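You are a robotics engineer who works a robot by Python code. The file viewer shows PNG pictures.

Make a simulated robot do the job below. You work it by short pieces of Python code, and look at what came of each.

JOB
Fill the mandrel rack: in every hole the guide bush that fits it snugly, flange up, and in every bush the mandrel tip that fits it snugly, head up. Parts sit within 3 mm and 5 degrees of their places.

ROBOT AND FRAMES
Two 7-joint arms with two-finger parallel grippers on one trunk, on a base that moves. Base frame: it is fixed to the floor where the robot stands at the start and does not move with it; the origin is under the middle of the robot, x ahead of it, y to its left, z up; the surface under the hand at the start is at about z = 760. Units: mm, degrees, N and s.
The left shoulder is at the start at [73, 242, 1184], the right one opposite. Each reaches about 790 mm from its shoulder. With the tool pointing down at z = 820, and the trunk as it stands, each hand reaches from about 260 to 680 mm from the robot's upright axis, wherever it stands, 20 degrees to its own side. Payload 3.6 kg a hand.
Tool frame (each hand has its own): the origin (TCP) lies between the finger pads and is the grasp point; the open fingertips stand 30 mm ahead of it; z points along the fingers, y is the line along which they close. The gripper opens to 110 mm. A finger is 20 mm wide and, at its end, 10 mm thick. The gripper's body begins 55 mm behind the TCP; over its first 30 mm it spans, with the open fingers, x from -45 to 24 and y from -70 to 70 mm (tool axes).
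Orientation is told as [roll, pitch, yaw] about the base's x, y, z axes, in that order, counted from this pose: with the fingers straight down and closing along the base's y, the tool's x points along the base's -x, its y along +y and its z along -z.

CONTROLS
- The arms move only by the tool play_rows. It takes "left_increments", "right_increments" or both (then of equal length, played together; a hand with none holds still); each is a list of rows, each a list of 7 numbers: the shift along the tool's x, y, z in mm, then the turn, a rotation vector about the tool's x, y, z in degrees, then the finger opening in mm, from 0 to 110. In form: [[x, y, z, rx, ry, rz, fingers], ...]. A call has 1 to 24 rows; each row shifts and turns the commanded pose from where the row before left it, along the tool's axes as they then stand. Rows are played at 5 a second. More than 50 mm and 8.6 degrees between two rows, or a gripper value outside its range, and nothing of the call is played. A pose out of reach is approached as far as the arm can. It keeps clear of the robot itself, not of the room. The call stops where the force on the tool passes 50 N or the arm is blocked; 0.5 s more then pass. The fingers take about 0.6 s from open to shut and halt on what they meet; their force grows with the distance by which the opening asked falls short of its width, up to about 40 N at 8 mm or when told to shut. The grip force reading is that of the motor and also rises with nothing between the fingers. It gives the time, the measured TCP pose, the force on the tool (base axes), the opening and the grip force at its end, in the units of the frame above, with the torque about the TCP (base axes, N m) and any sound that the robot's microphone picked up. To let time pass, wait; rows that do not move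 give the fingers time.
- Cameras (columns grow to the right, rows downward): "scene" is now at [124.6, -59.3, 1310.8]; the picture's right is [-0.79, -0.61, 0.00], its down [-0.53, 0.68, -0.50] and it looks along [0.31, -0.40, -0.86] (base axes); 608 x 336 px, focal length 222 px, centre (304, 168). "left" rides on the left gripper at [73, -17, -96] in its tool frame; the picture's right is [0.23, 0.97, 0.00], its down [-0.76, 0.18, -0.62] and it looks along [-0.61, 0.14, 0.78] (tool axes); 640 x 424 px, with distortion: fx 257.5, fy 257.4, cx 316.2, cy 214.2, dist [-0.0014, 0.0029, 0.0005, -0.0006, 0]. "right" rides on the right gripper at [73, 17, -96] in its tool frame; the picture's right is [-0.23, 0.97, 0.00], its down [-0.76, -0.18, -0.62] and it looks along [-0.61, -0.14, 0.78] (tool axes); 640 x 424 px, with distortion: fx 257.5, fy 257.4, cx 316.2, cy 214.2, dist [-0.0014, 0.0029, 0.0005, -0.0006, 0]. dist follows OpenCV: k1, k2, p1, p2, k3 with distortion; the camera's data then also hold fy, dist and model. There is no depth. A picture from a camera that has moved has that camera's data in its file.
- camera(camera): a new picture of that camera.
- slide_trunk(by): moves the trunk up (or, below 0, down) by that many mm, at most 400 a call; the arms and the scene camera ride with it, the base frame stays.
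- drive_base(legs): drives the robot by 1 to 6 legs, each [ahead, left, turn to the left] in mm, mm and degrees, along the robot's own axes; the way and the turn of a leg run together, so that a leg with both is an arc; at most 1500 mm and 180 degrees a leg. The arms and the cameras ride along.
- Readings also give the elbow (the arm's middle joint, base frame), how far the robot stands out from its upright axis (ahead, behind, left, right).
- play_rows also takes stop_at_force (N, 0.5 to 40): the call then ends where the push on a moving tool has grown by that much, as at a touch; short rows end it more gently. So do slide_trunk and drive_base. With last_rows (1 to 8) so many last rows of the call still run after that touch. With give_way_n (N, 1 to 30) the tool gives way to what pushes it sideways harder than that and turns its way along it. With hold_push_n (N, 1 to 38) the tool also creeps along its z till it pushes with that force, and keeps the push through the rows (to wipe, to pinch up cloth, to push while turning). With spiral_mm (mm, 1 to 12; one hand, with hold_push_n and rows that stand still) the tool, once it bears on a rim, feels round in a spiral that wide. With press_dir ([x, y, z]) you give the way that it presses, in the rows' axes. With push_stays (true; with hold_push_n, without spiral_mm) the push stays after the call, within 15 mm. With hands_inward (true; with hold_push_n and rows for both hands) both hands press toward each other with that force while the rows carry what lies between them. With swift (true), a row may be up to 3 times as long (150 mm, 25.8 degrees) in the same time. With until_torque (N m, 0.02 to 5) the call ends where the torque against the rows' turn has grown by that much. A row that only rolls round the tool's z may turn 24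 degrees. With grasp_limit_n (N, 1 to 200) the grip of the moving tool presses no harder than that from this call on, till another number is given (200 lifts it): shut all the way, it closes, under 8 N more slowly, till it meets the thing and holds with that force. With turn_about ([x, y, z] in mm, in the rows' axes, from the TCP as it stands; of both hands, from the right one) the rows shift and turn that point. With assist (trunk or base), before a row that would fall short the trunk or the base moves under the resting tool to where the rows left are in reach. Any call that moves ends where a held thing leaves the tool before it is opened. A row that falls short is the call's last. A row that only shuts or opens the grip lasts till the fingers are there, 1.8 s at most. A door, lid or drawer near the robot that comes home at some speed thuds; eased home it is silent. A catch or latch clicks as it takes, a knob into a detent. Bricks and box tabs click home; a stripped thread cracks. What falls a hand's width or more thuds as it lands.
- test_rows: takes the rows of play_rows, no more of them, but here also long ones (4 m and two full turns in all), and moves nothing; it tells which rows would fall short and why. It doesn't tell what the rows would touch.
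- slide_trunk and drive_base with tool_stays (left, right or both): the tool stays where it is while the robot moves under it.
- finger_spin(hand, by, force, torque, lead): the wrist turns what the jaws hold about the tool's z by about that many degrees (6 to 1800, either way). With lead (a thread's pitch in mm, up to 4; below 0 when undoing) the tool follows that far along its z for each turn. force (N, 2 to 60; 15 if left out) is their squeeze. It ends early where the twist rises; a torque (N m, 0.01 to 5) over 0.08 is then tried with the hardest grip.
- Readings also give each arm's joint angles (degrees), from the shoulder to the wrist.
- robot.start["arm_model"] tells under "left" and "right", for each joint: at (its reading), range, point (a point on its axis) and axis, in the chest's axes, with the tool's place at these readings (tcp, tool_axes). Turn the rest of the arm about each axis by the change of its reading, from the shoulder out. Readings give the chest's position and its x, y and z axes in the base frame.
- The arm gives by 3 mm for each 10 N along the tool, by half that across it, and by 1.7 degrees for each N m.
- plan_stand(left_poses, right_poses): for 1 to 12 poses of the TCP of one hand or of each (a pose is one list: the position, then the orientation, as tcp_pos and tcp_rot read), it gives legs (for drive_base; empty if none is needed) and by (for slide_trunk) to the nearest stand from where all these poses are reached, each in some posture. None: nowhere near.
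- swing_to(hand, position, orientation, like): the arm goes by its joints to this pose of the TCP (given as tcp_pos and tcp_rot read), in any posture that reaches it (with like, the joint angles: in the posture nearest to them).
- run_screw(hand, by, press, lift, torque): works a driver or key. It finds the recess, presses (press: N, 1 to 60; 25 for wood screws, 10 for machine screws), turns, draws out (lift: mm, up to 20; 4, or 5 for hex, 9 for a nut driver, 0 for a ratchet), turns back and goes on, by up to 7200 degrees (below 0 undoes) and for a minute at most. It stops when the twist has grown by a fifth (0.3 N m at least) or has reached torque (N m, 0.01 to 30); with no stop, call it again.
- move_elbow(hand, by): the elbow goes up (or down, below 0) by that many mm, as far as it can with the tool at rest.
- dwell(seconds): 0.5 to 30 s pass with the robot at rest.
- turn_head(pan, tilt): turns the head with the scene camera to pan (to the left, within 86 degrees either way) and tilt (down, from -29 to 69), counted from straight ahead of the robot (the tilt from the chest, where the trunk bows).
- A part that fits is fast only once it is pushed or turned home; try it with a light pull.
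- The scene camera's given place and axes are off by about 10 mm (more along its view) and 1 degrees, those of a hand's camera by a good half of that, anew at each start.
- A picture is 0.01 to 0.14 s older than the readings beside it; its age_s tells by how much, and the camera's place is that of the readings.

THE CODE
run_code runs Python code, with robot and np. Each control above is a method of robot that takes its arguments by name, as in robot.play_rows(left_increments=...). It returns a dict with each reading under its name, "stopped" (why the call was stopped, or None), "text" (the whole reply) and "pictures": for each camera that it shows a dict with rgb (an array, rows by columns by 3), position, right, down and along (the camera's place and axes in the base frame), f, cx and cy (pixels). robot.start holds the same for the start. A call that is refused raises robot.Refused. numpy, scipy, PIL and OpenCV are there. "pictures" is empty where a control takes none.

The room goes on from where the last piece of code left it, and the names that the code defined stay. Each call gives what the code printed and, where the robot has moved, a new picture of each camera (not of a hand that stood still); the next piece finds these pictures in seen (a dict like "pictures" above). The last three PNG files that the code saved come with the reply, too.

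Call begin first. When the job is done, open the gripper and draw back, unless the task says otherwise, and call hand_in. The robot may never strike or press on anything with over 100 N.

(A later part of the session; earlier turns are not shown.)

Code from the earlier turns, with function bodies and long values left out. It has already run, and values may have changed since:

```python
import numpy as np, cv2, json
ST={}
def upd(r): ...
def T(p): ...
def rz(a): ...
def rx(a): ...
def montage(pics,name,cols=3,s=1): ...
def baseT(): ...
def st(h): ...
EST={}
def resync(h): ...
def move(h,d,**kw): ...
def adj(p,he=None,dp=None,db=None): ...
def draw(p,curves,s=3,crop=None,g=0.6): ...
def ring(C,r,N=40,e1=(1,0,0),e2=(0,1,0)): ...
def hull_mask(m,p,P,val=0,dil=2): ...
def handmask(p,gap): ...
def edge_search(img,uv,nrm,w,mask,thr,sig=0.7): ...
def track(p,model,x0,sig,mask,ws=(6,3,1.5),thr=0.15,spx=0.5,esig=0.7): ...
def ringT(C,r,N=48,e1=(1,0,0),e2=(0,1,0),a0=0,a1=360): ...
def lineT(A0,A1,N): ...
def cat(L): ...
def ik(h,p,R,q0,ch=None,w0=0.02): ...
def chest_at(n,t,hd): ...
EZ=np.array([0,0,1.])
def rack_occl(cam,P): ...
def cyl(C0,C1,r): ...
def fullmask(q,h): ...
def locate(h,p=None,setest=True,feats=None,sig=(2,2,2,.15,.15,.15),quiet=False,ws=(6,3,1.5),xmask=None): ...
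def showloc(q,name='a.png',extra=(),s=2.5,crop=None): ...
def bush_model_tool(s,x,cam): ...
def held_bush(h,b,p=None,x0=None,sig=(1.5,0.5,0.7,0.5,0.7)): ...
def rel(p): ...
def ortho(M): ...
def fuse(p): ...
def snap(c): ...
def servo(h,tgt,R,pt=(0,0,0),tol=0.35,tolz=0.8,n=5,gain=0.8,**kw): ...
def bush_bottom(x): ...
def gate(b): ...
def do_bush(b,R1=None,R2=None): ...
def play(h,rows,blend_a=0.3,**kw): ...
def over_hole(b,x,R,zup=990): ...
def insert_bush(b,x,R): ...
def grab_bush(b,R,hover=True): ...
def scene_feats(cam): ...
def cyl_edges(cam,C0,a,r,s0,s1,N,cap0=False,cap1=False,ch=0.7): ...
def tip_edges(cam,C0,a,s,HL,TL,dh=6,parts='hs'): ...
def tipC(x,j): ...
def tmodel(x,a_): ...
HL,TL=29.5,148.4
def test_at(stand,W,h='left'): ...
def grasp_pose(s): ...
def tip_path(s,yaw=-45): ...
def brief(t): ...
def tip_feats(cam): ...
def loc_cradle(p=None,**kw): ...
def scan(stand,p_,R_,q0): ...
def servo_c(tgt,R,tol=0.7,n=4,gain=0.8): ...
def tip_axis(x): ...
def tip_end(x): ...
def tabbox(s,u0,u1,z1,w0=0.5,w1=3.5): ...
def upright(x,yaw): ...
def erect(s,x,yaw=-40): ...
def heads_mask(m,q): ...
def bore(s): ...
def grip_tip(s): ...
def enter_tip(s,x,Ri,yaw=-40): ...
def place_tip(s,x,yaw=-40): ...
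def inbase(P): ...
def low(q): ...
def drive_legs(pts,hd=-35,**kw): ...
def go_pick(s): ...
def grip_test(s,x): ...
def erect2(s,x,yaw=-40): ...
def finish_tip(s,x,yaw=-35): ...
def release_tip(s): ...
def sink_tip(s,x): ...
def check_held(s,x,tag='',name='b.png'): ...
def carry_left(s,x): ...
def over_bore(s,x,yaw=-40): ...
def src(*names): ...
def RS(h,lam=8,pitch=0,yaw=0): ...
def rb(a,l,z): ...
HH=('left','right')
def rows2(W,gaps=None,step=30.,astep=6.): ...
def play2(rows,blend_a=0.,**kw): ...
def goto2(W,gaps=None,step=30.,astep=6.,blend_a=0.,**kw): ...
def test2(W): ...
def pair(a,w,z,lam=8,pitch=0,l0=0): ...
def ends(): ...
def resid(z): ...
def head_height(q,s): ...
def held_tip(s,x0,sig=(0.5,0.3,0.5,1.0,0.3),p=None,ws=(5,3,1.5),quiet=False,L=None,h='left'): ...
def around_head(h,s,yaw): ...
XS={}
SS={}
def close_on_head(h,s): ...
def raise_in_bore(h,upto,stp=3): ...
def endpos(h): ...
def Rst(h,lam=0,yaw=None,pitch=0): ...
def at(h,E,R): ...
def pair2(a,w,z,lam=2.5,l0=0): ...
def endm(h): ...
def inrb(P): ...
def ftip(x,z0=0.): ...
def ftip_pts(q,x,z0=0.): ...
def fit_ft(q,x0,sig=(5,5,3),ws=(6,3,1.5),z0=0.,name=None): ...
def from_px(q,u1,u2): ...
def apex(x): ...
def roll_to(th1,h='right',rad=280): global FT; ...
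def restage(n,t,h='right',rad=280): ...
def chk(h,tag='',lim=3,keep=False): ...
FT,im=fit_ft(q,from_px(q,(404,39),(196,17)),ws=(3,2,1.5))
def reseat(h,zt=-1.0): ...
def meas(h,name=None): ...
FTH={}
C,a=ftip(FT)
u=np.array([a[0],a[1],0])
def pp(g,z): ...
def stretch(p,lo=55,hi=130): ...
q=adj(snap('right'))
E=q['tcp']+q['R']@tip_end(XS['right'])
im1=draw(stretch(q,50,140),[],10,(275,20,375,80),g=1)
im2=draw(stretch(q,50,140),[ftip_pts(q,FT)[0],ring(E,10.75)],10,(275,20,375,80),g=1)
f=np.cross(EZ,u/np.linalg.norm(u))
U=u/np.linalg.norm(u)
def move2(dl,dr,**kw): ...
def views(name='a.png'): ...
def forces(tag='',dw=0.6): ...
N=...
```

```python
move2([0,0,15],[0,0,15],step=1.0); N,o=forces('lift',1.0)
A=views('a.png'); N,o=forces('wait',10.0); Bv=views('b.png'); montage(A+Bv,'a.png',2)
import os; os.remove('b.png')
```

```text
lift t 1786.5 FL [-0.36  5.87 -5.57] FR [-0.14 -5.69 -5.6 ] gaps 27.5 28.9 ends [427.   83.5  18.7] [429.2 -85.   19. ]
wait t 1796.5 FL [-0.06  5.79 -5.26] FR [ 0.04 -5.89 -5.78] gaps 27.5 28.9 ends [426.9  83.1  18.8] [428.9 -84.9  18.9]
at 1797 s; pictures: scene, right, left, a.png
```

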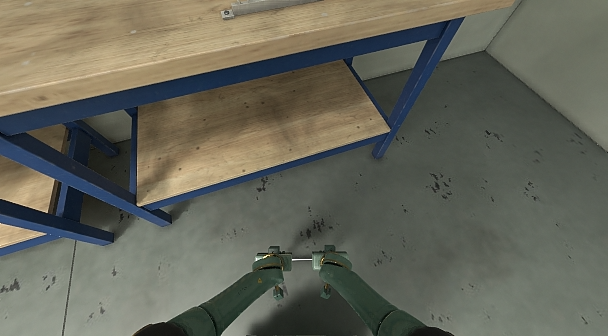

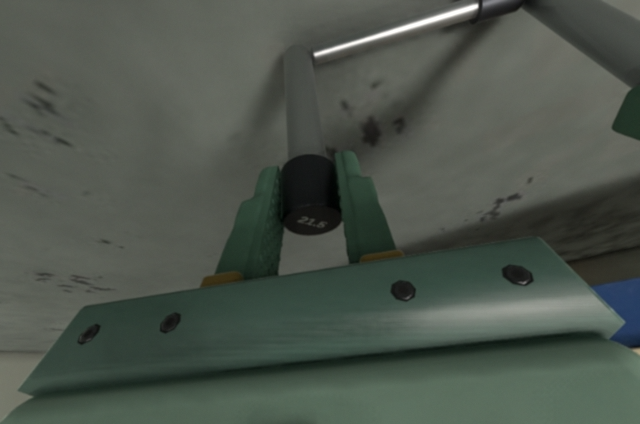

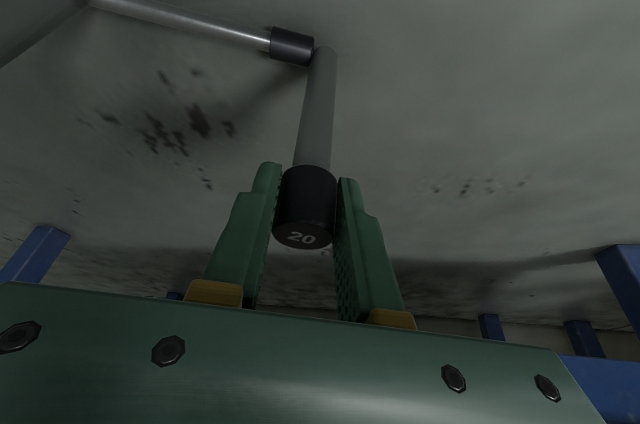

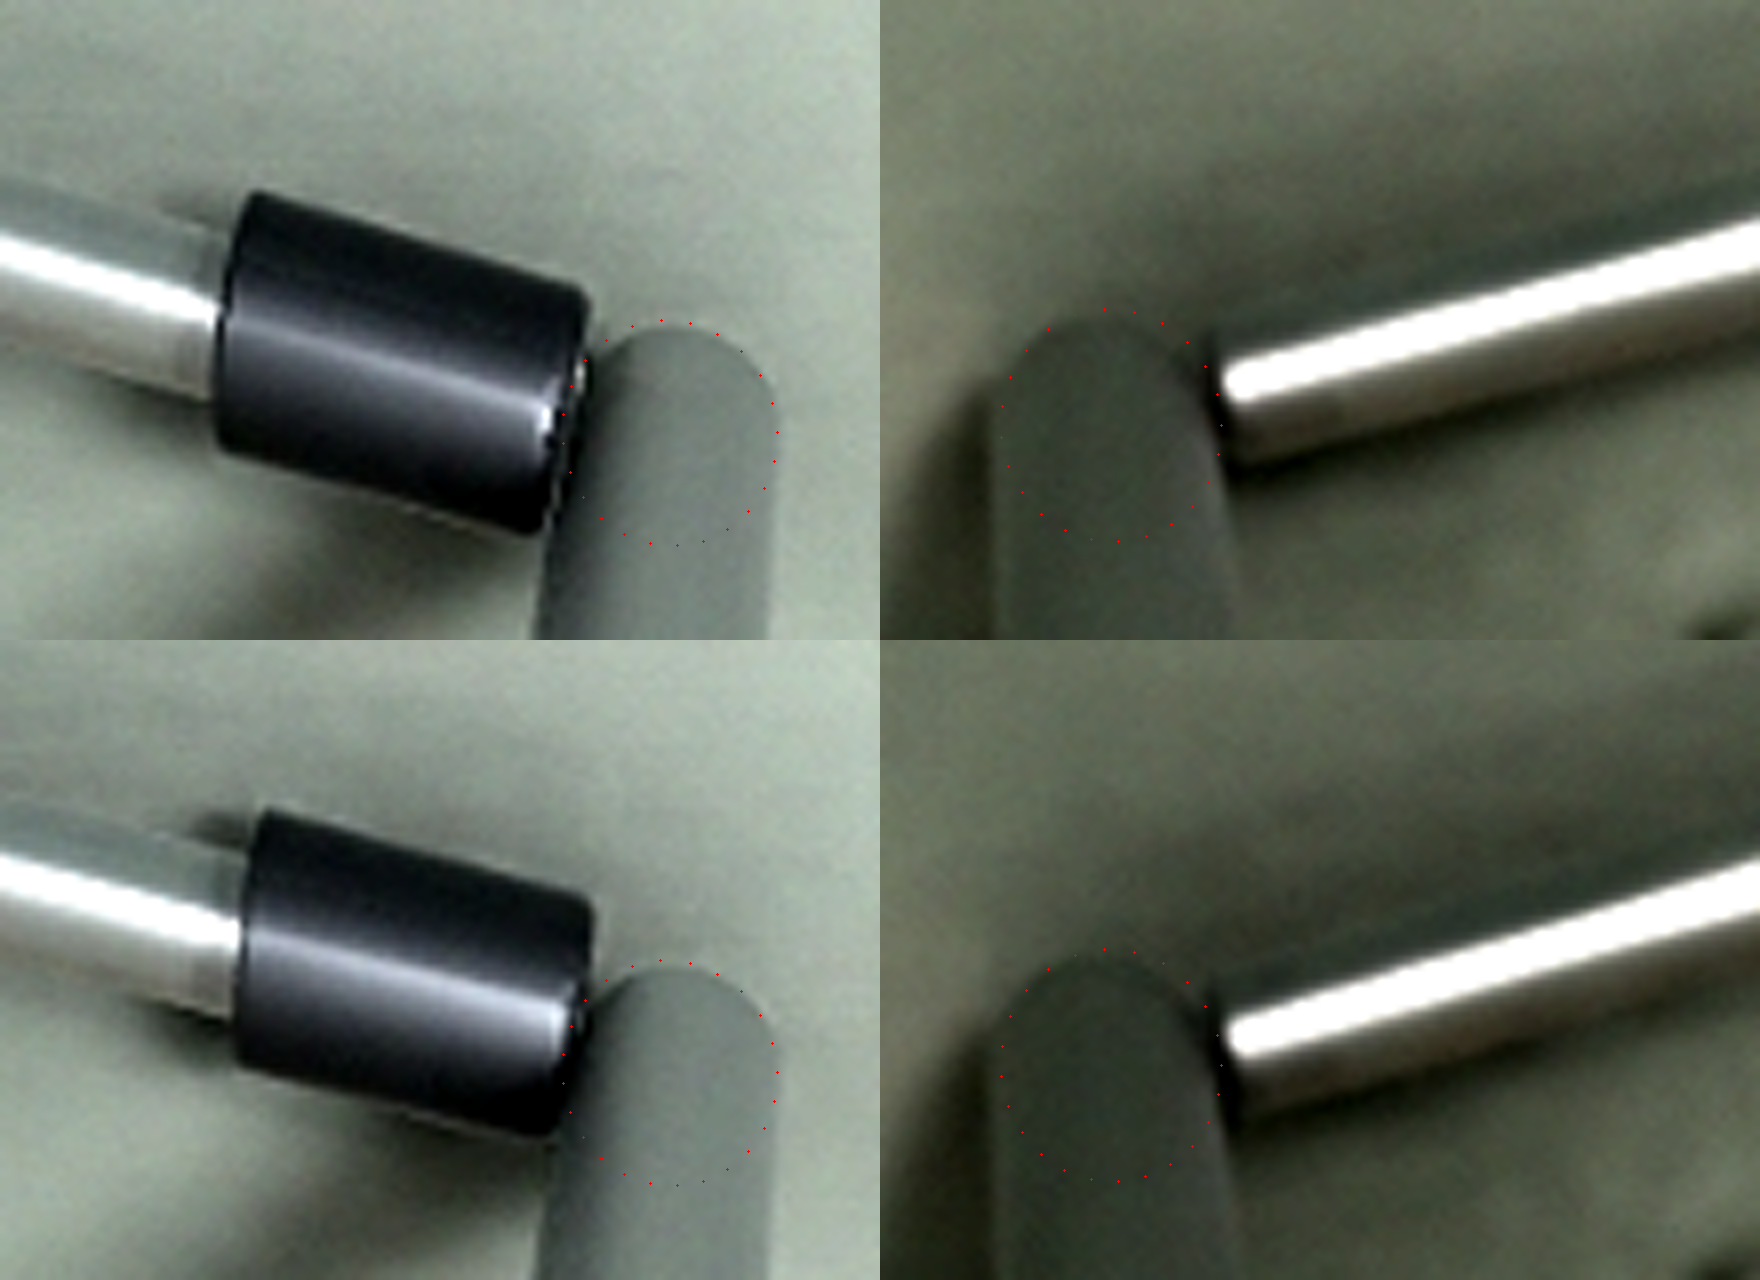

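```python
def air_pts(q,x,parts='hs'):
    C=np.array(x[:3]); a=np.array([np.cos(np.radians(x[3]))*np.cos(np.radians(x[4])),np.sin(np.radians(x[3]))*np.cos(np.radians(x[4])),np.sin(np.radians(x[4]))]); cam=q['position']
    L=cyl_edges(cam,C,a,9.78,0,HL,12)
    v=cam-C; w=v-(v@a)*a; e1=w/np.linalg.norm(w); e2=np.cross(a,e1)
    L.append(ringT(C+HL*a,9.6,10,e1,e2,-50,60))
    if 's' in parts: L+=cyl_edges(cam,C,a,6.25,HL+6,TL,20)
    return cat(L)
SER=[]
for i in range(4):
    SER.append({h:adj(snap(h)) for h in HH}); 
    if i<3: N,o=forces(i,4.0)
ims=[]
for S in SER:
    ims+=[draw(stretch(S['left'],15,110),[],6,(240,5,350,75),g=1),draw(stretch(S['right'],45,150),[],6,(270,15,380,85),g=1),draw(stretch(S['right'],15,150),[],6,(460,0,570,70),g=1)]
montage(ims,'a.png',3)
```

```text
0 t 1800.5 FL [ 0.04  5.87 -5.14] FR [ 0.12 -5.88 -5.87] gaps 27.5 28.9 ends [427.   83.1  18.8] [428.9 -84.9  18.9]
1 t 1804.5 FL [ 0.04  5.96 -5.02] FR [ 0.08 -5.9  -5.7 ] gaps 27.5 28.9 ends [427.   83.1  18.8] [428.8 -84.9  18.9]
2 t 1808.5 FL [ 0.02  5.86 -5.12] FR [ 0.07 -5.73 -5.99] gaps 27.5 28.9 ends [427.   83.1  18.8] [428.8 -85.1  18.9]
at 1809 s; pictures: scene, a.png
```

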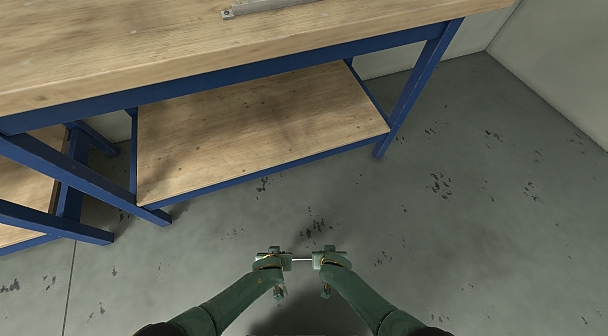

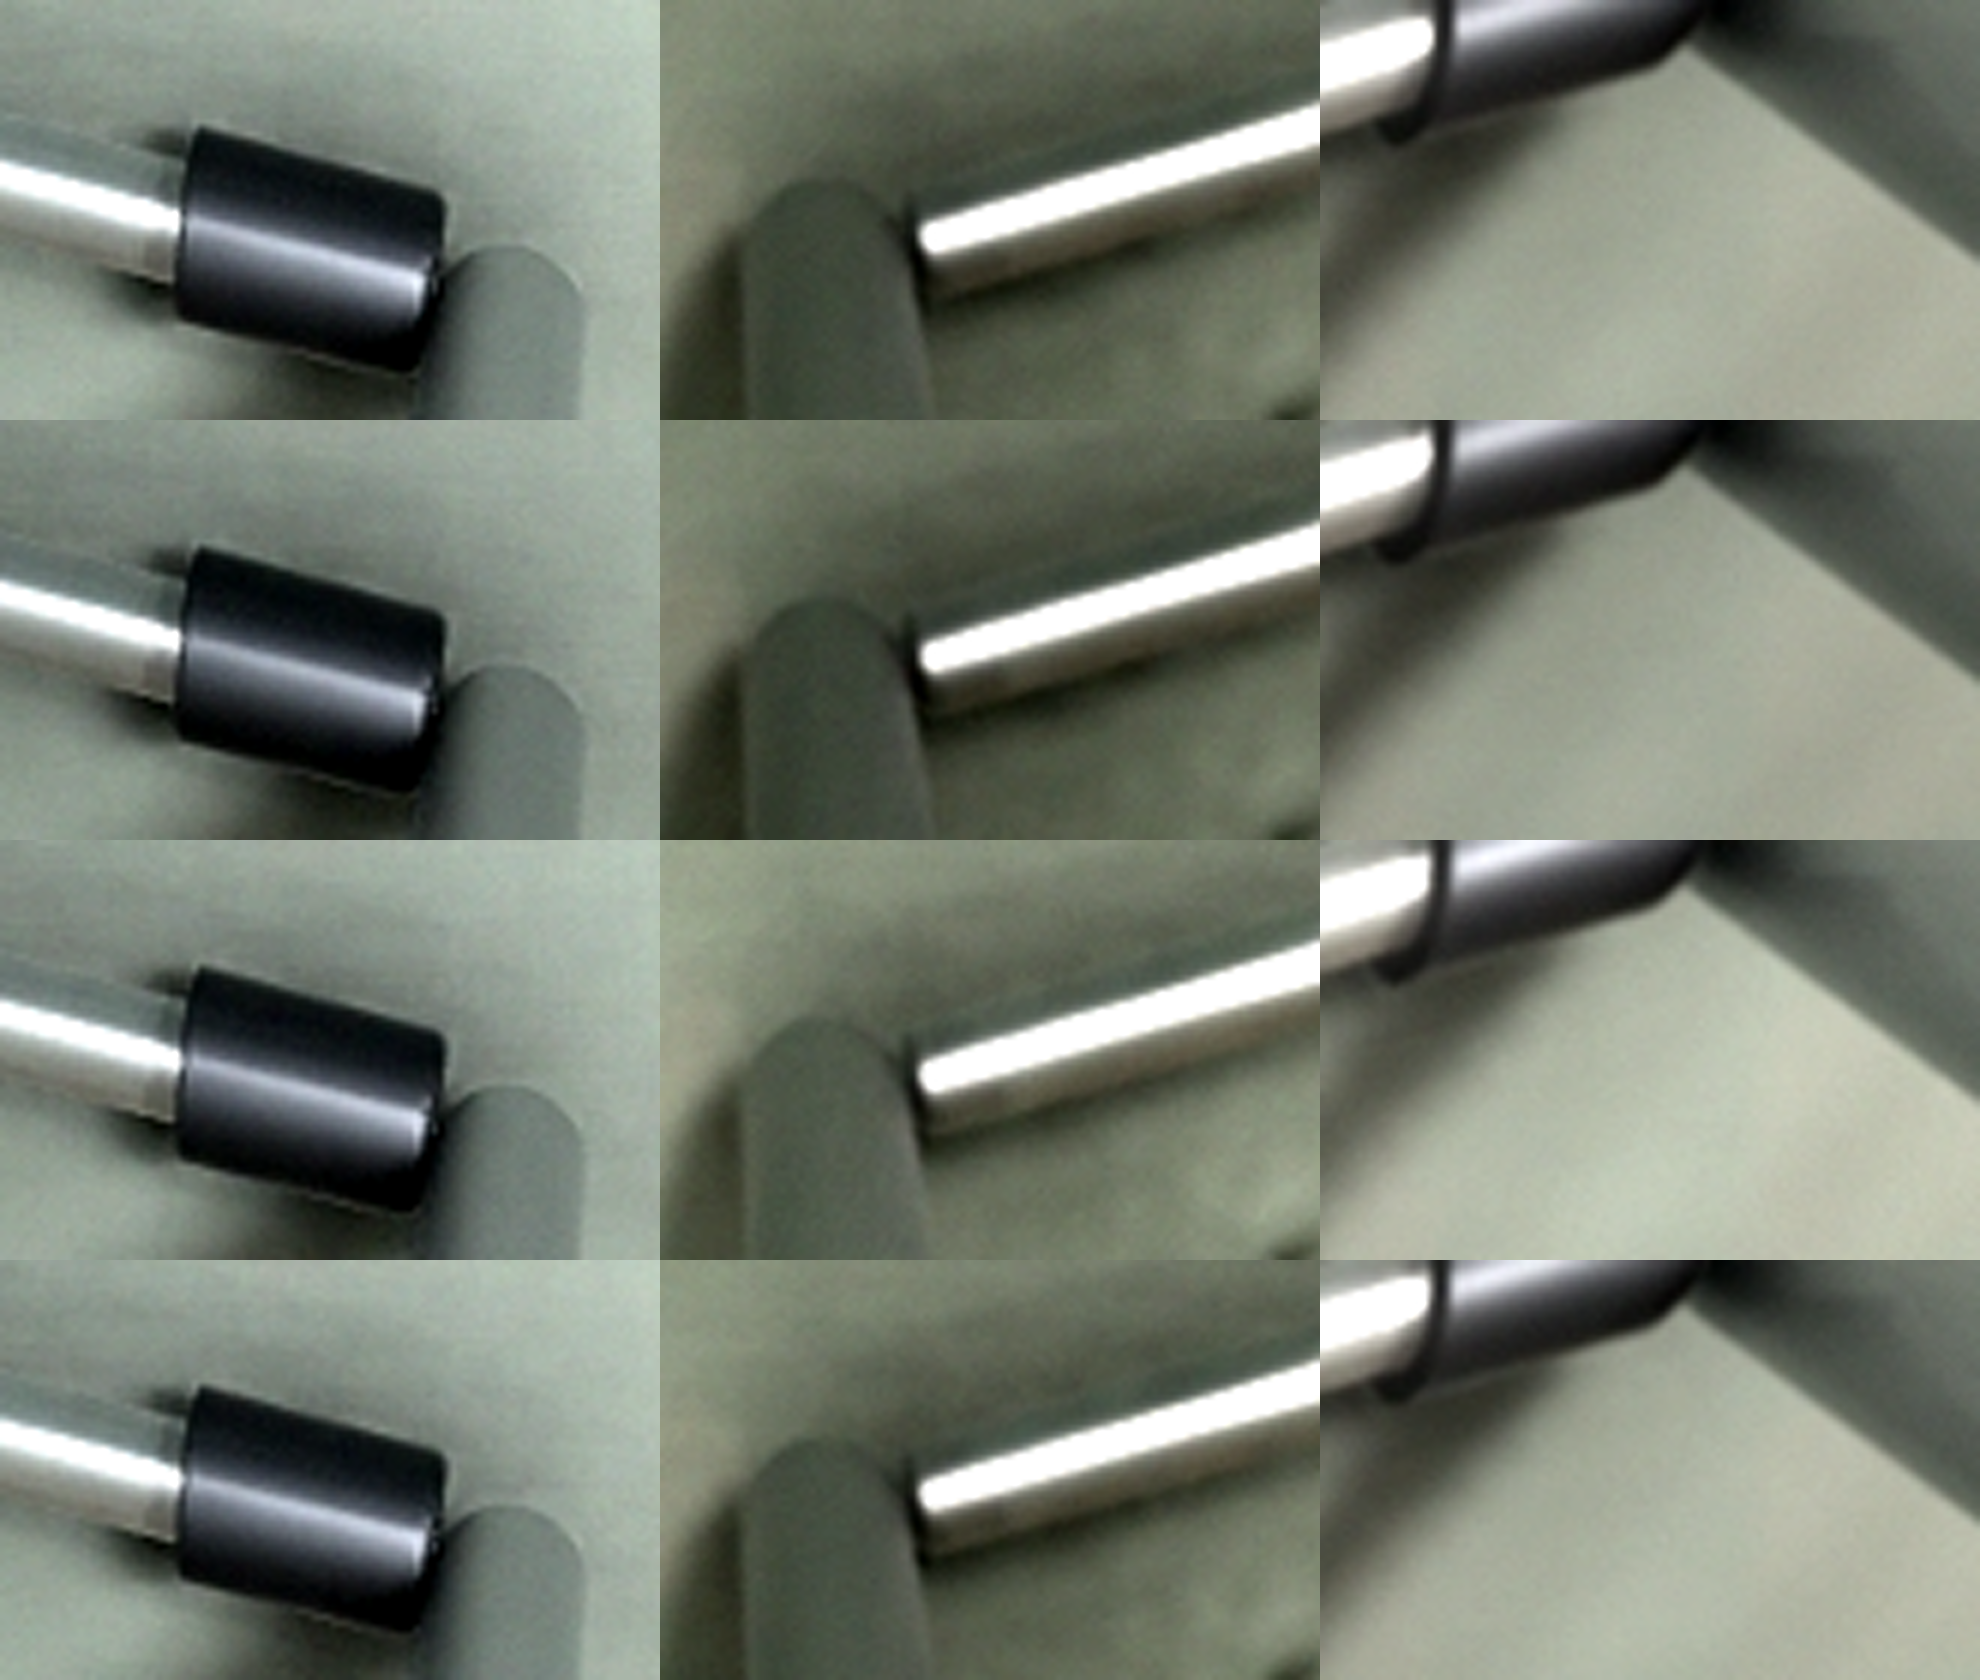

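```python
def tri3(S): return [draw(stretch(S['left'],15,110),[],6,(240,5,350,75),g=1),draw(stretch(S['right'],45,150),[],6,(270,15,380,85),g=1),draw(stretch(S['right'],15,150),[],6,(460,0,570,70),g=1)]
move2([0,0,10],[0,0,10],step=1.0); SER=[]
for i in range(4):
    N,o=forces(i,0.6 if i==0 else 4.0); SER.append({h:adj(snap(h)) for h in HH})
montage(sum([tri3(S) for S in SER],[]),'a.png',3)
```

```text
0 t 1811.5 FL [-0.42  5.29 -5.02] FR [-0.07 -5.25 -6.03] gaps 27.5 28.9 ends [428.   82.7  27. ] [430.1 -84.7  27.6]
1 t 1815.5 FL [ 0.07  5.42 -5.23] FR [-0.1  -5.52 -5.95] gaps 27.5 28.9 ends [428.   82.7  27. ] [430.1 -84.7  27.6]
2 t 1819.5 FL [ 0.01  5.34 -5.31] FR [-0.04 -5.43 -5.79] gaps 27.5 28.9 ends [428.   82.7  27. ] [430.1 -84.7  27.6]
3 t 1823.5 FL [ 0.    5.29 -5.3 ] FR [ 0.11 -5.26 -5.92] gaps 27.5 28.9 ends [428.   82.7  27. ] [430.1 -84.7  27.6]
at 1824 s; pictures: scene, right, left, a.png
```

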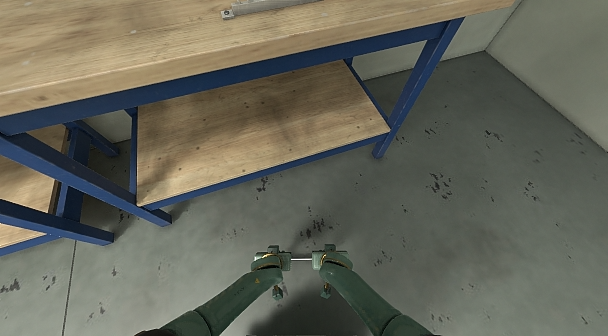

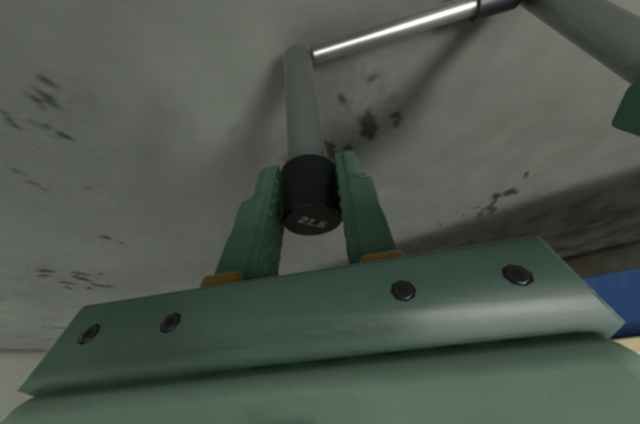

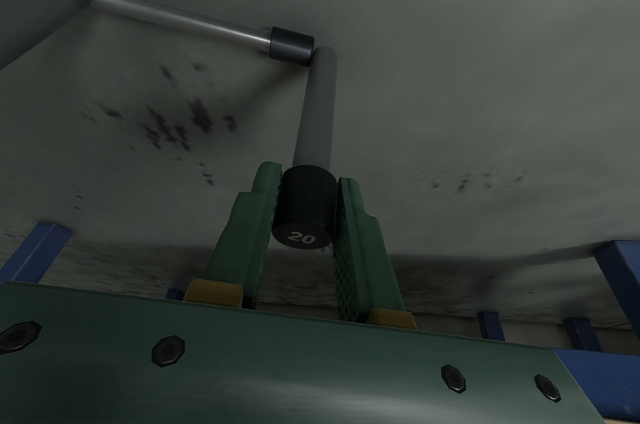

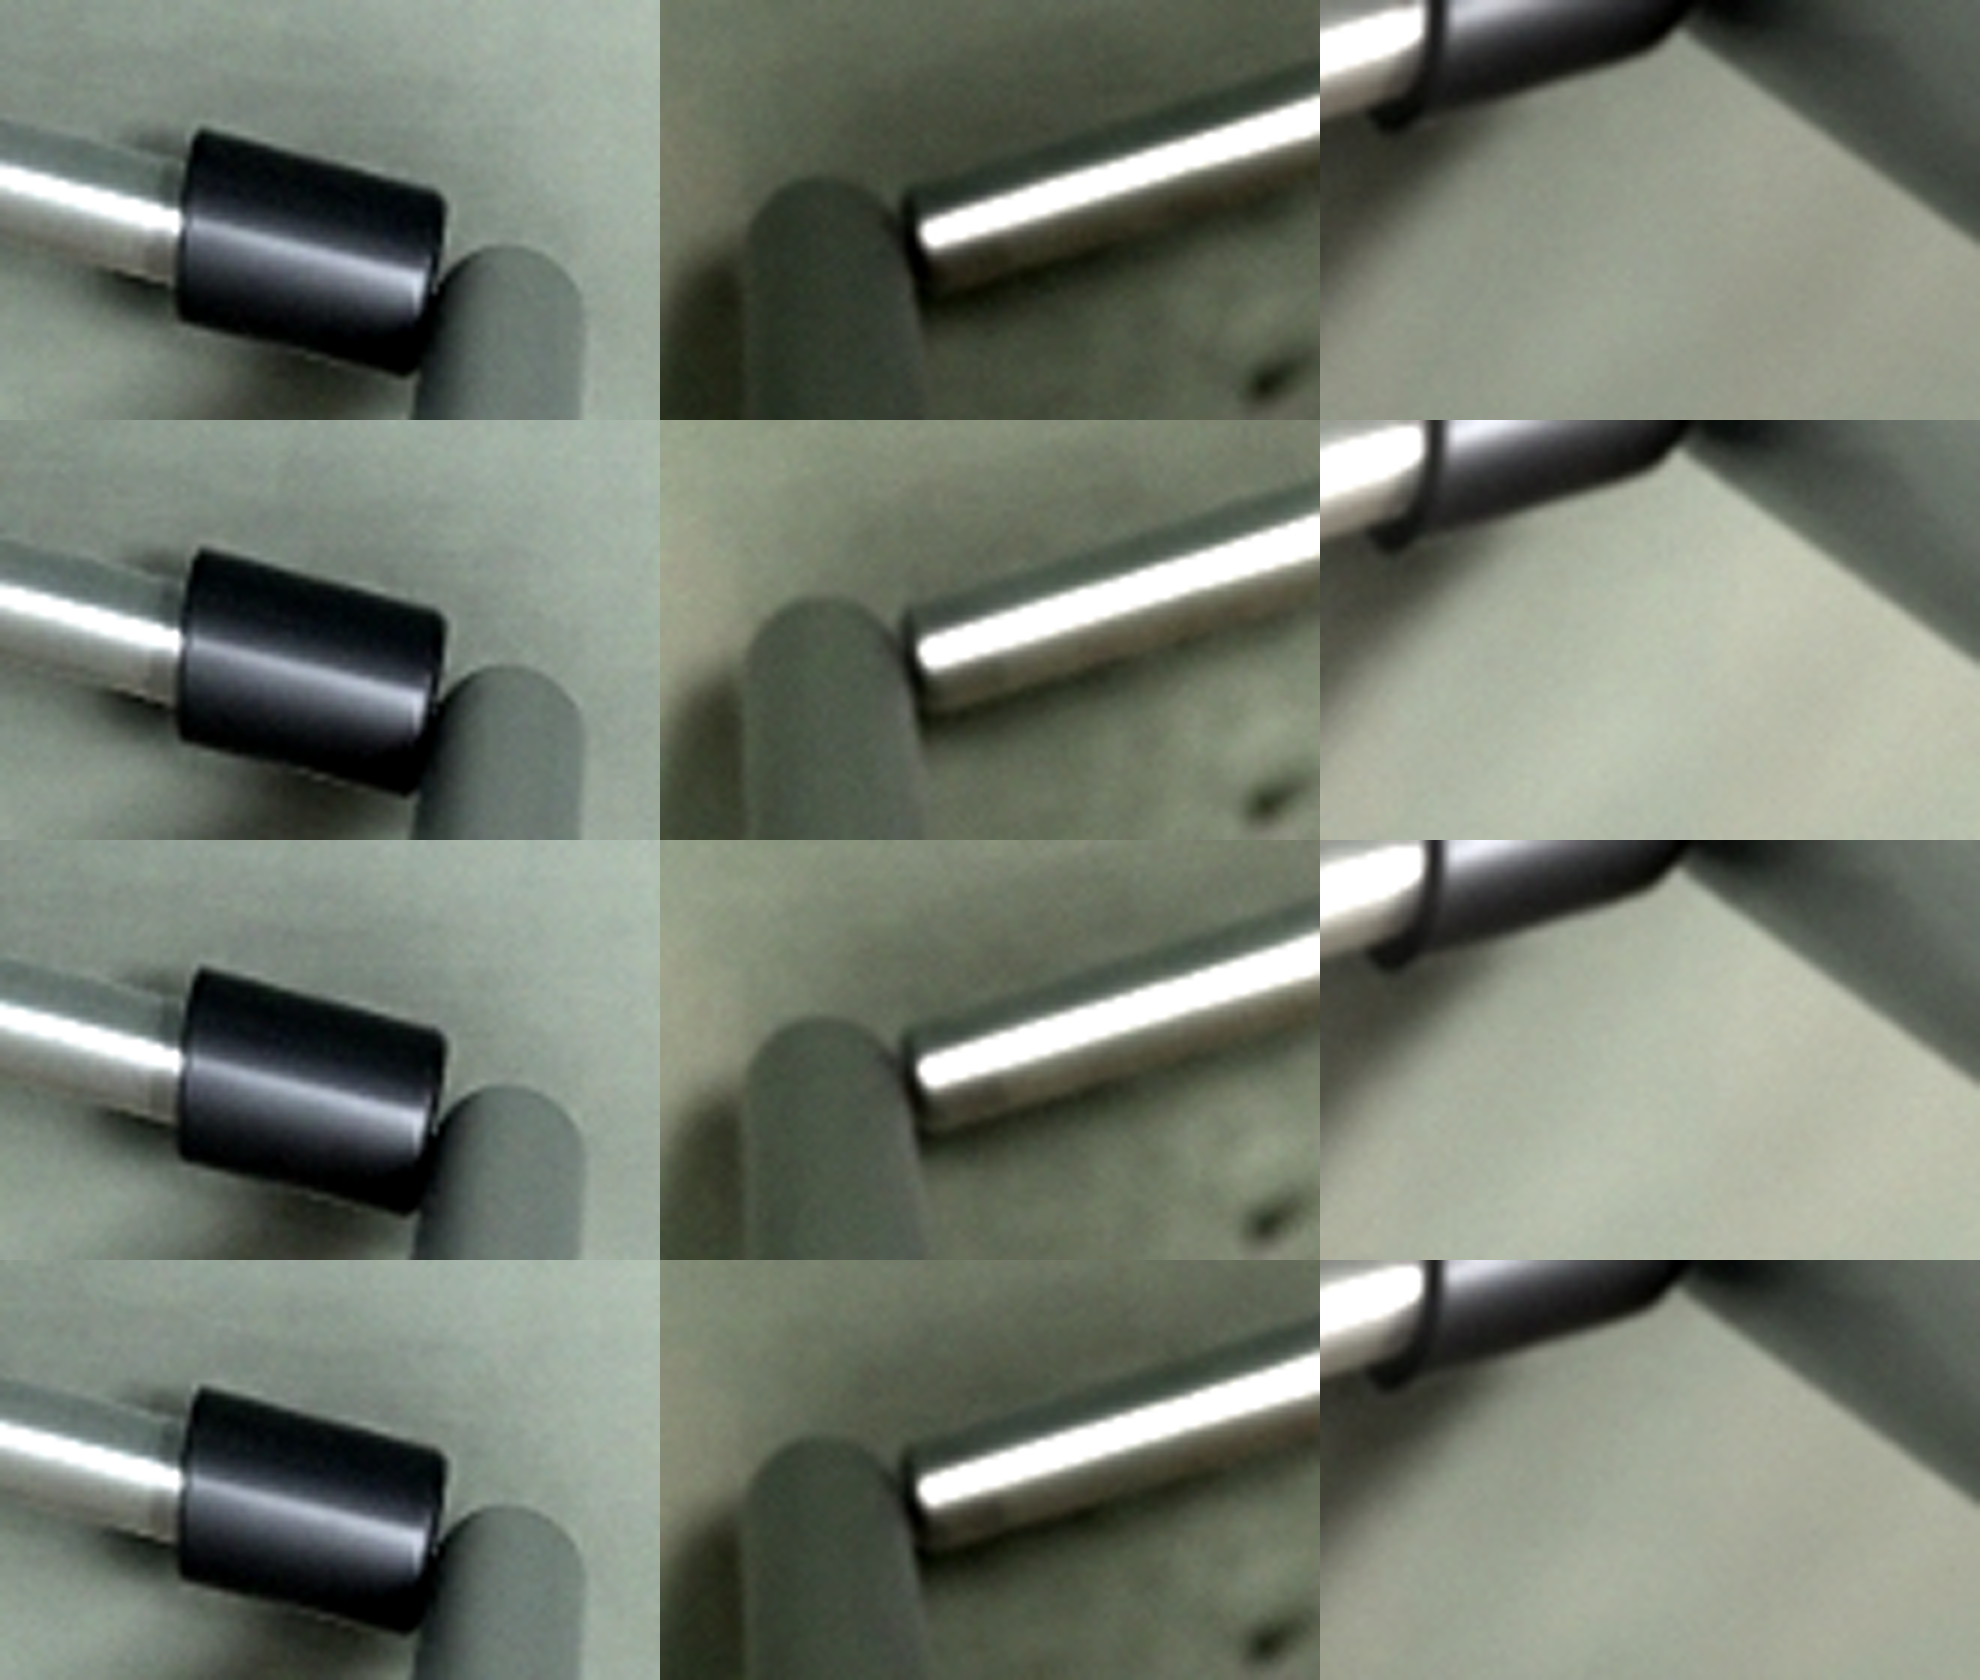

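```python
move2([0,0,-5],[0,0,-17],step=1.0); SER=[]
for i in range(7):
    N,o=forces(i,1.5); SER.append({h:adj(snap(h)) for h in HH})
    if N<1.2: break
    move2(-1.1*U,1.1*U,step=0.4)
montage(sum([tri3(S)[:2] for S in SER],[]),'a.png',4,0.7)
```

```text
0 t 1828.7 FL [-0.13  5.18 -5.22] FR [ 0.2  -5.28 -5.89] gaps 27.5 28.9 ends [427.2  83.8  20.2] [432.7 -83.1  11.2]
1 t 1831.2 FL [-0.1   4.35 -5.05] FR [ 0.15 -4.5  -5.59] gaps 27.5 28.9 ends [426.6  83.6  21. ] [430.6 -84.5  10.9]
2 t 1833.3 FL [-0.29  3.67 -5.17] FR [-0.01 -3.86 -5.88] gaps 27.5 28.9 ends [427.3  84.3  22.2] [430.4 -83.7  10.5]
3 t 1835.8 FL [-0.25 -0.23 -4.48] FR [-0.09  0.06 -4.79] gaps 27.5 28.7 ends [426.2  82.6  21.8] [429.8 -81.7  10.8]
at 1836 s; pictures: scene, right, left, a.png
```

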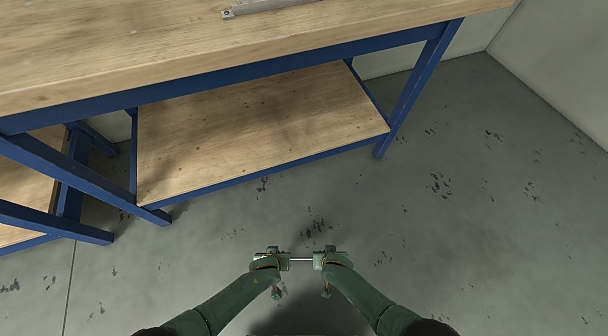

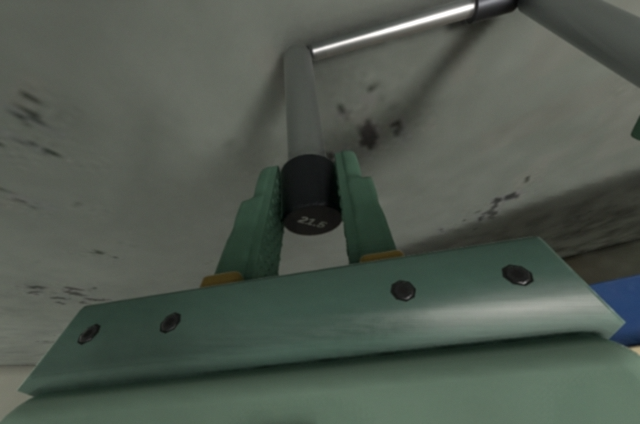

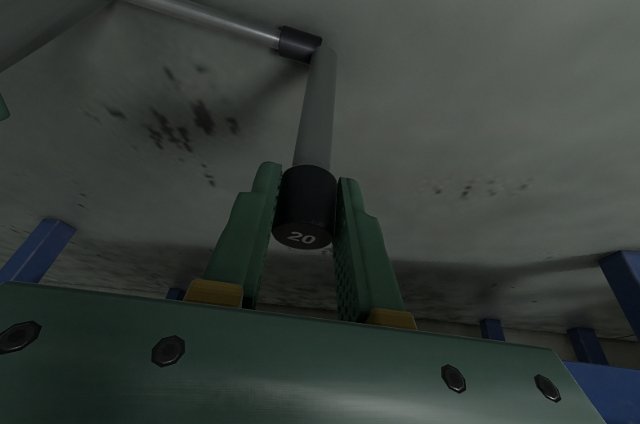

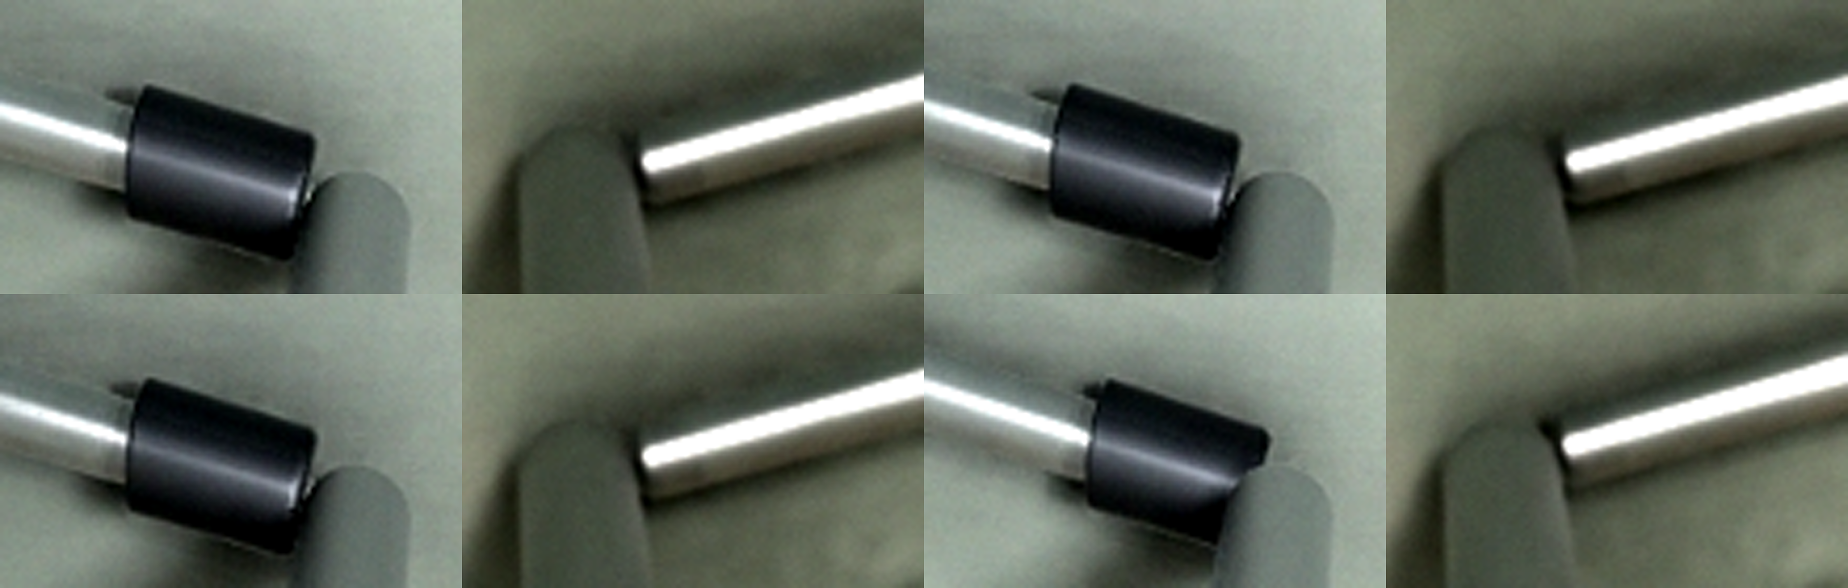

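```python
move2(-14*U+[0,0,1],11*U,step=1.5); upd(robot.dwell(seconds=1.0))
for h in HH: resync(h)
FTH['left']=FT+[0,3,0]
g,off,z,u_,f_,im=meas('left'); FT=FTH['left'].copy()
C,a=ftip(FT); U=np.array([a[0],a[1],0]); U/=np.linalg.norm(U); f=np.cross(EZ,U); YAW=FT[2]+90; print(FT)
W={'left':at('left',[*(C-U*(10+6))[:2],11.5],Rst('left',3.0,YAW)),'right':at('right',[*(C+TL*a+U*(10.75+8))[:2],7],Rst('right',2.5,YAW))}
goto2(W,step=2,stop_at_force=3)
r=move('right',[0,0,-9],step=1.0,stop_at_force=2.5); upd(robot.dwell(seconds=0.6)); print(endm('right'))
move('right',[0,0,0.6],step=1); forces()
M_=meas('left'); print('right off',(endm('right')-C)@f,'gap',(endm('right')-C-TL*a)@U-10.75); views();
```

```text
left tip [  -6.36 -210.04 -107.96] n 54 / 60 gap 7.7 off(ahead) -0.9 z 23.5
[  -6.36 -210.04 -107.96]
STOPPED right stopped in row 8 (right hand): the force on the tool changed by as much as was asked; the commanded pose now lies on the row's line, as far along as the tool got
[ -58.86 -369.35    1.75]
 t 1844.6 FL [ 0.32  0.08 -4.18] FR [-0.16 -0.55 -4.82] gaps 27.5 28.7 ends [428.1  94.   10.9] [431.3 -91.2   1.8]
  left tip [  -6.27 -208.87 -108.04] n 52 / 56 gap 5.9 off(ahead) 0.5 z 10.8
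right off -0.7455715110887644 gap 8.578933858280799
at 1845 s; pictures: scene, right, left, a.png
```

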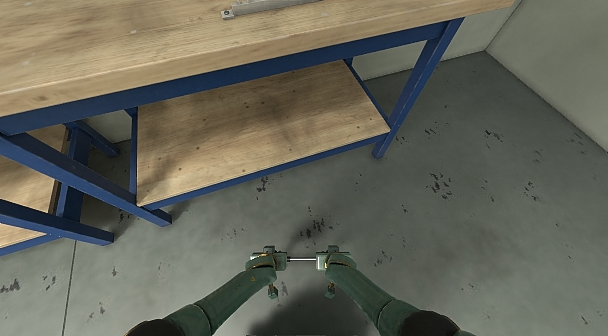

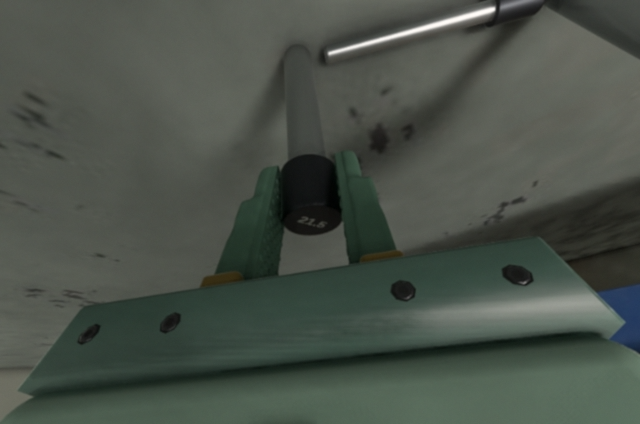

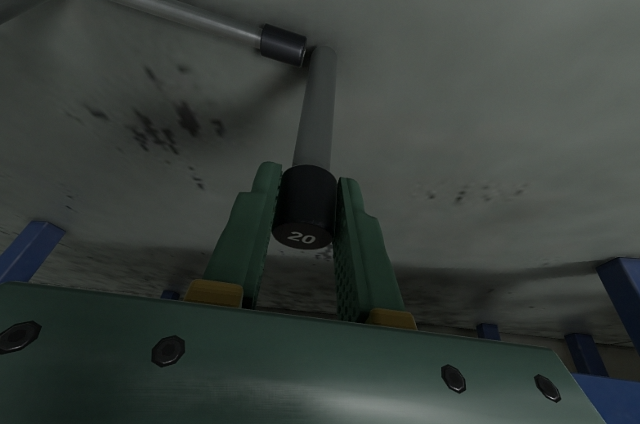

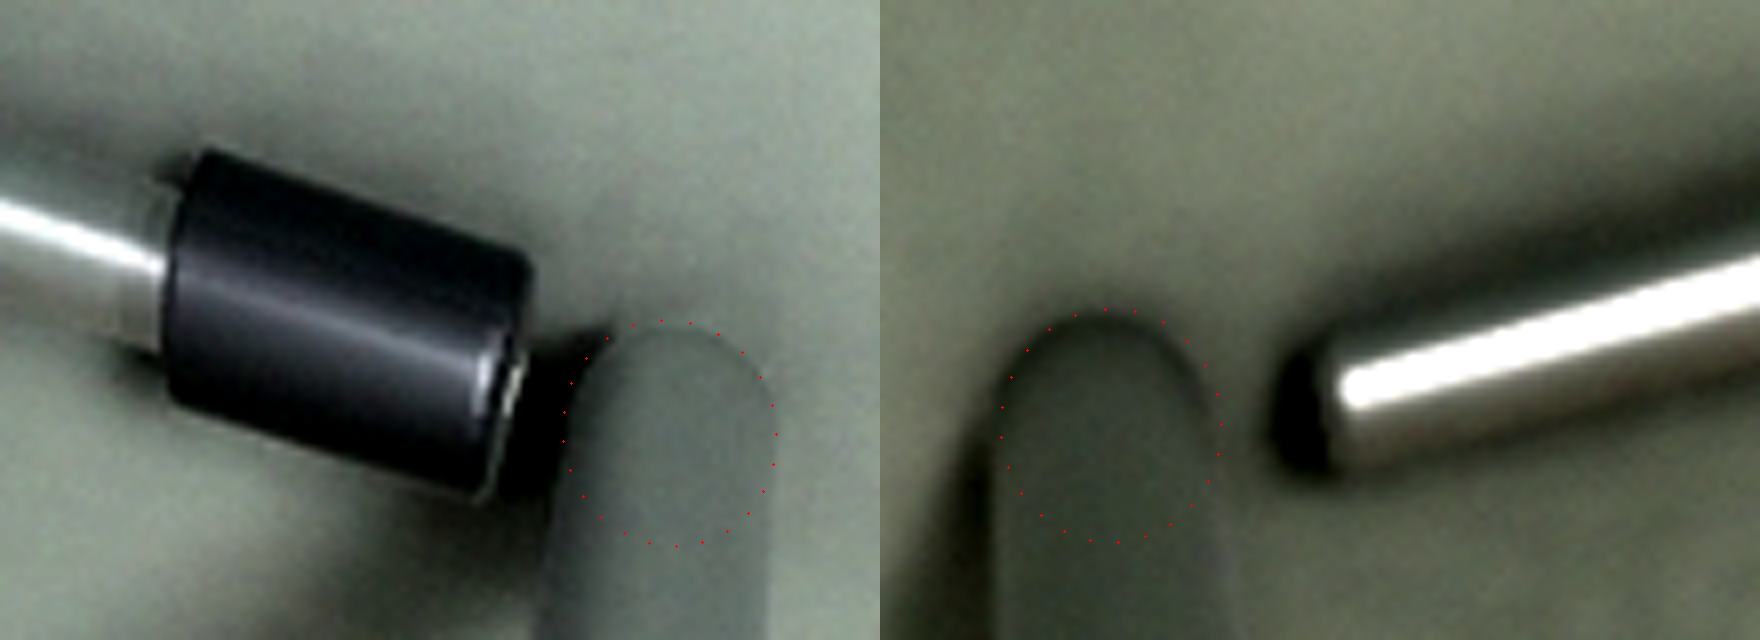

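```python
move2(3*U-0.3*f+[0,0,0.6],-8*U+2.8*f,step=1.0,stop_at_force=4); forces()
M_=meas('left'); views();
```

```text
t 1847.5 FL [-0.1  -0.15 -4.1 ] FR [ 0.34 -0.34 -4.75] gaps 27.5 28.7 ends [428.9  91.   12. ] [434.3 -83.    3. ]
  left tip [  -6.3  -208.62 -108.05] n 54 / 55 gap 3.2 off(ahead) 0.7 z 12.0
at 1848 s; pictures: scene, right, a.png
```

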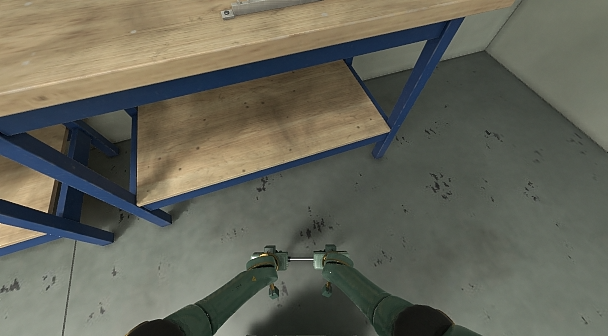

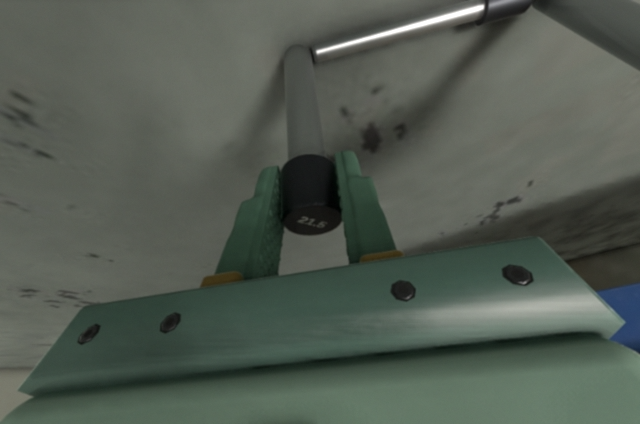

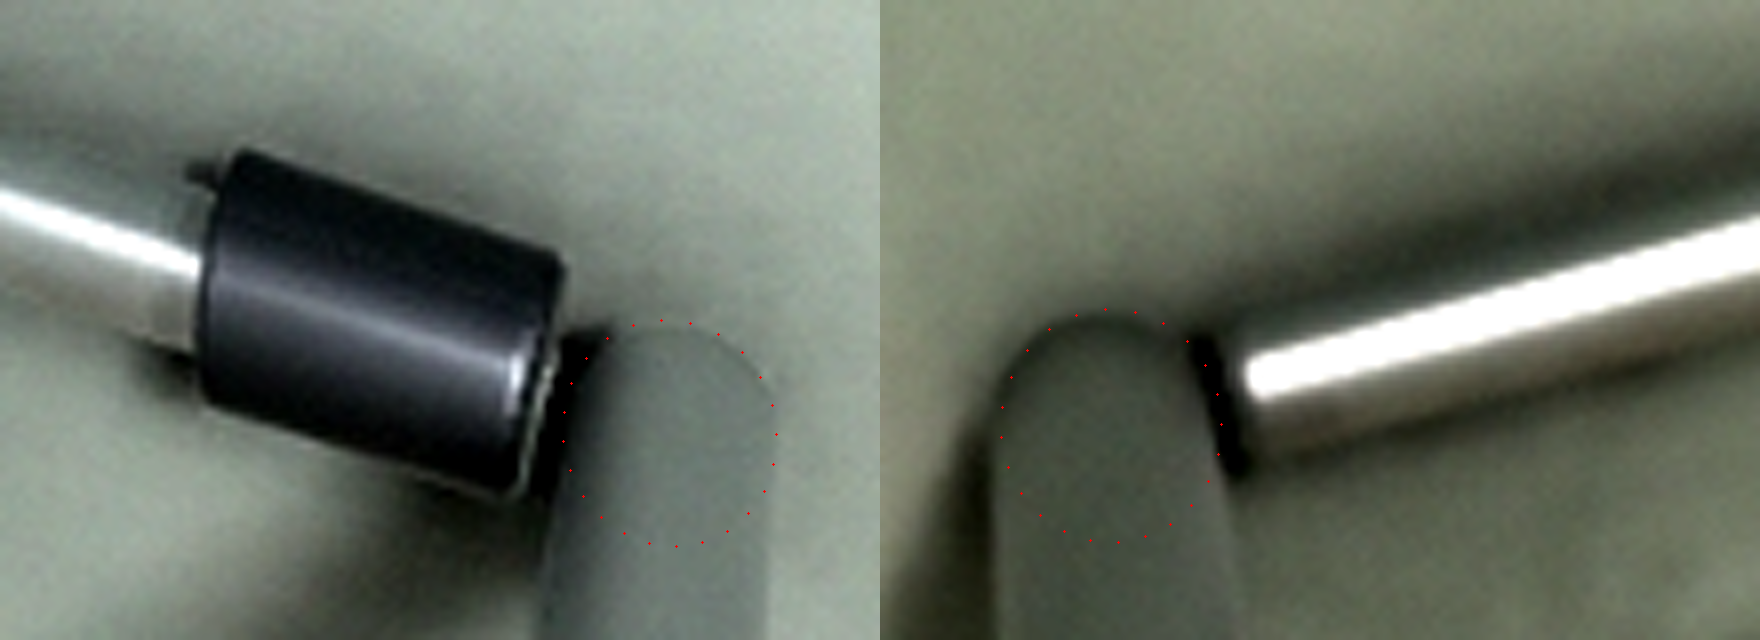

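```python
move2(3.2*U-0.7*f,-2.8*U-0.4*f+[0,0,-0.5],step=0.7); N,o=forces('touch')
for i in range(12):
    if N>8.2: break
    move2(1.3*U,-1.3*U,step=0.45); N,o=forces(i)
for h in HH: print(st(h))
SER=[{h:adj(snap(h)) for h in HH}]
move2([0,0,20],[0,0,20],step=1.0)
for i in range(3):
    N,o=forces(i,0.6 if i==0 else 8.0); SER.append({h:adj(snap(h)) for h in HH})
montage(sum([tri3(S) for S in SER],[]),'a.png',3)
for h in HH: chk(h)
```

```text
touch t 1849.4 FL [ 0.42  0.42 -4.32] FR [ 0.01 -0.19 -4.95] gaps 27.5 28.7 ends [427.8  88.6  12.6] [434.  -80.8   3.4]
0 t 1851.0 FL [ 0.12  1.46 -4.12] FR [-0.13 -2.29 -5.  ] gaps 27.5 28.7 ends [427.4  86.5  12.3] [433.2 -80.7   4.4]
1 t 1852.4 FL [-0.15  3.48 -5.01] FR [ 0.68 -3.08 -5.47] gaps 27.5 28.7 ends [426.4  89.8  12.5] [435.9 -79.3   4.2]
2 t 1853.9 FL [-0.26  3.59 -4.31] FR [ 0.27 -3.46 -5.63] gaps 27.5 28.7 ends [428.7  89.2  12.2] [435.  -79.8   4.3]
3 t 1855.3 FL [ 0.12  3.91 -4.85] FR [ 0.32 -4.1  -5.4 ] gaps 27.5 28.7 ends [426.7  88.8  11.7] [433.3 -80.    4.6]
4 t 1856.8 FL [-0.07  5.14 -4.62] FR [ 0.46 -5.53 -5.33] gaps 27.5 28.7 ends [425.8  89.   11.3] [433.1 -80.3   6.1]
5 t 1858.2 FL [-0.46  6.4  -5.4 ] FR [-0.22 -6.07 -5.7 ] gaps 27.5 28.7 ends [426.8  88.8  12.3] [433.3 -81.1   6.3]
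6 t 1859.7 FL [-0.16  7.38 -5.36] FR [-0.15 -6.84 -5.7 ] gaps 27.4 28.6 ends [426.8  87.4  11.5] [434.7 -80.5   4.8]
7 t 1861.1 FL [-0.09  7.09 -5.1 ] FR [ 0.03 -7.49 -5.55] gaps 27.4 28.9 ends [427.1  88.9  11. ] [433.9 -79.6   4. ]
8 t 1862.5 FL [-0.29  7.62 -4.99] FR [ 0.54 -8.64 -2.61] gaps 27.4 29.0 ends [428.7  87.7  12.7] [434.4 -79.    4.6]
9 t 1863.9 FL [-0.38  9.04 -4.81] FR [ 0.7  -8.94 -4.24] gaps 27.4 29.0 ends [428.4  88.4  12.7] [434.3 -78.4   5. ]
[  -7.38 -196.36  158.2    -0.3   -19.7   -17.8 ]
[ -56.39 -356.7   149.3     0.    -18.9   -17.9 ]
0 t 1869.0 FL [-0.24  9.05 -5.32] FR [-0.01 -9.19 -5.92] gaps 27.4 29.0 ends [428.3  87.1  29.7] [433.7 -80.1  22.5]
1 t 1877.0 FL [-0.29  9.06 -5.32] FR [ 0.3  -9.07 -5.77] gaps 27.4 29.0 ends [428.3  87.1  29.8] [433.7 -80.   22.5]
2 t 1885.0 FL [-0.22  9.02 -5.21] FR [ 0.21 -9.02 -5.89] gaps 27.4 29.0 ends [428.3  87.1  29.8] [433.7 -80.   22.5]
  chk left  t 1885.5 d [0.04 0.03 0.05 0.03 0.54] n 114 gap 27.4
  chk right  t 1886.0 d [-0.07  0.16  0.16  0.15 -0.86] n 86 gap 29.0
at 1886 s; pictures: scene, right, left, a.png
```

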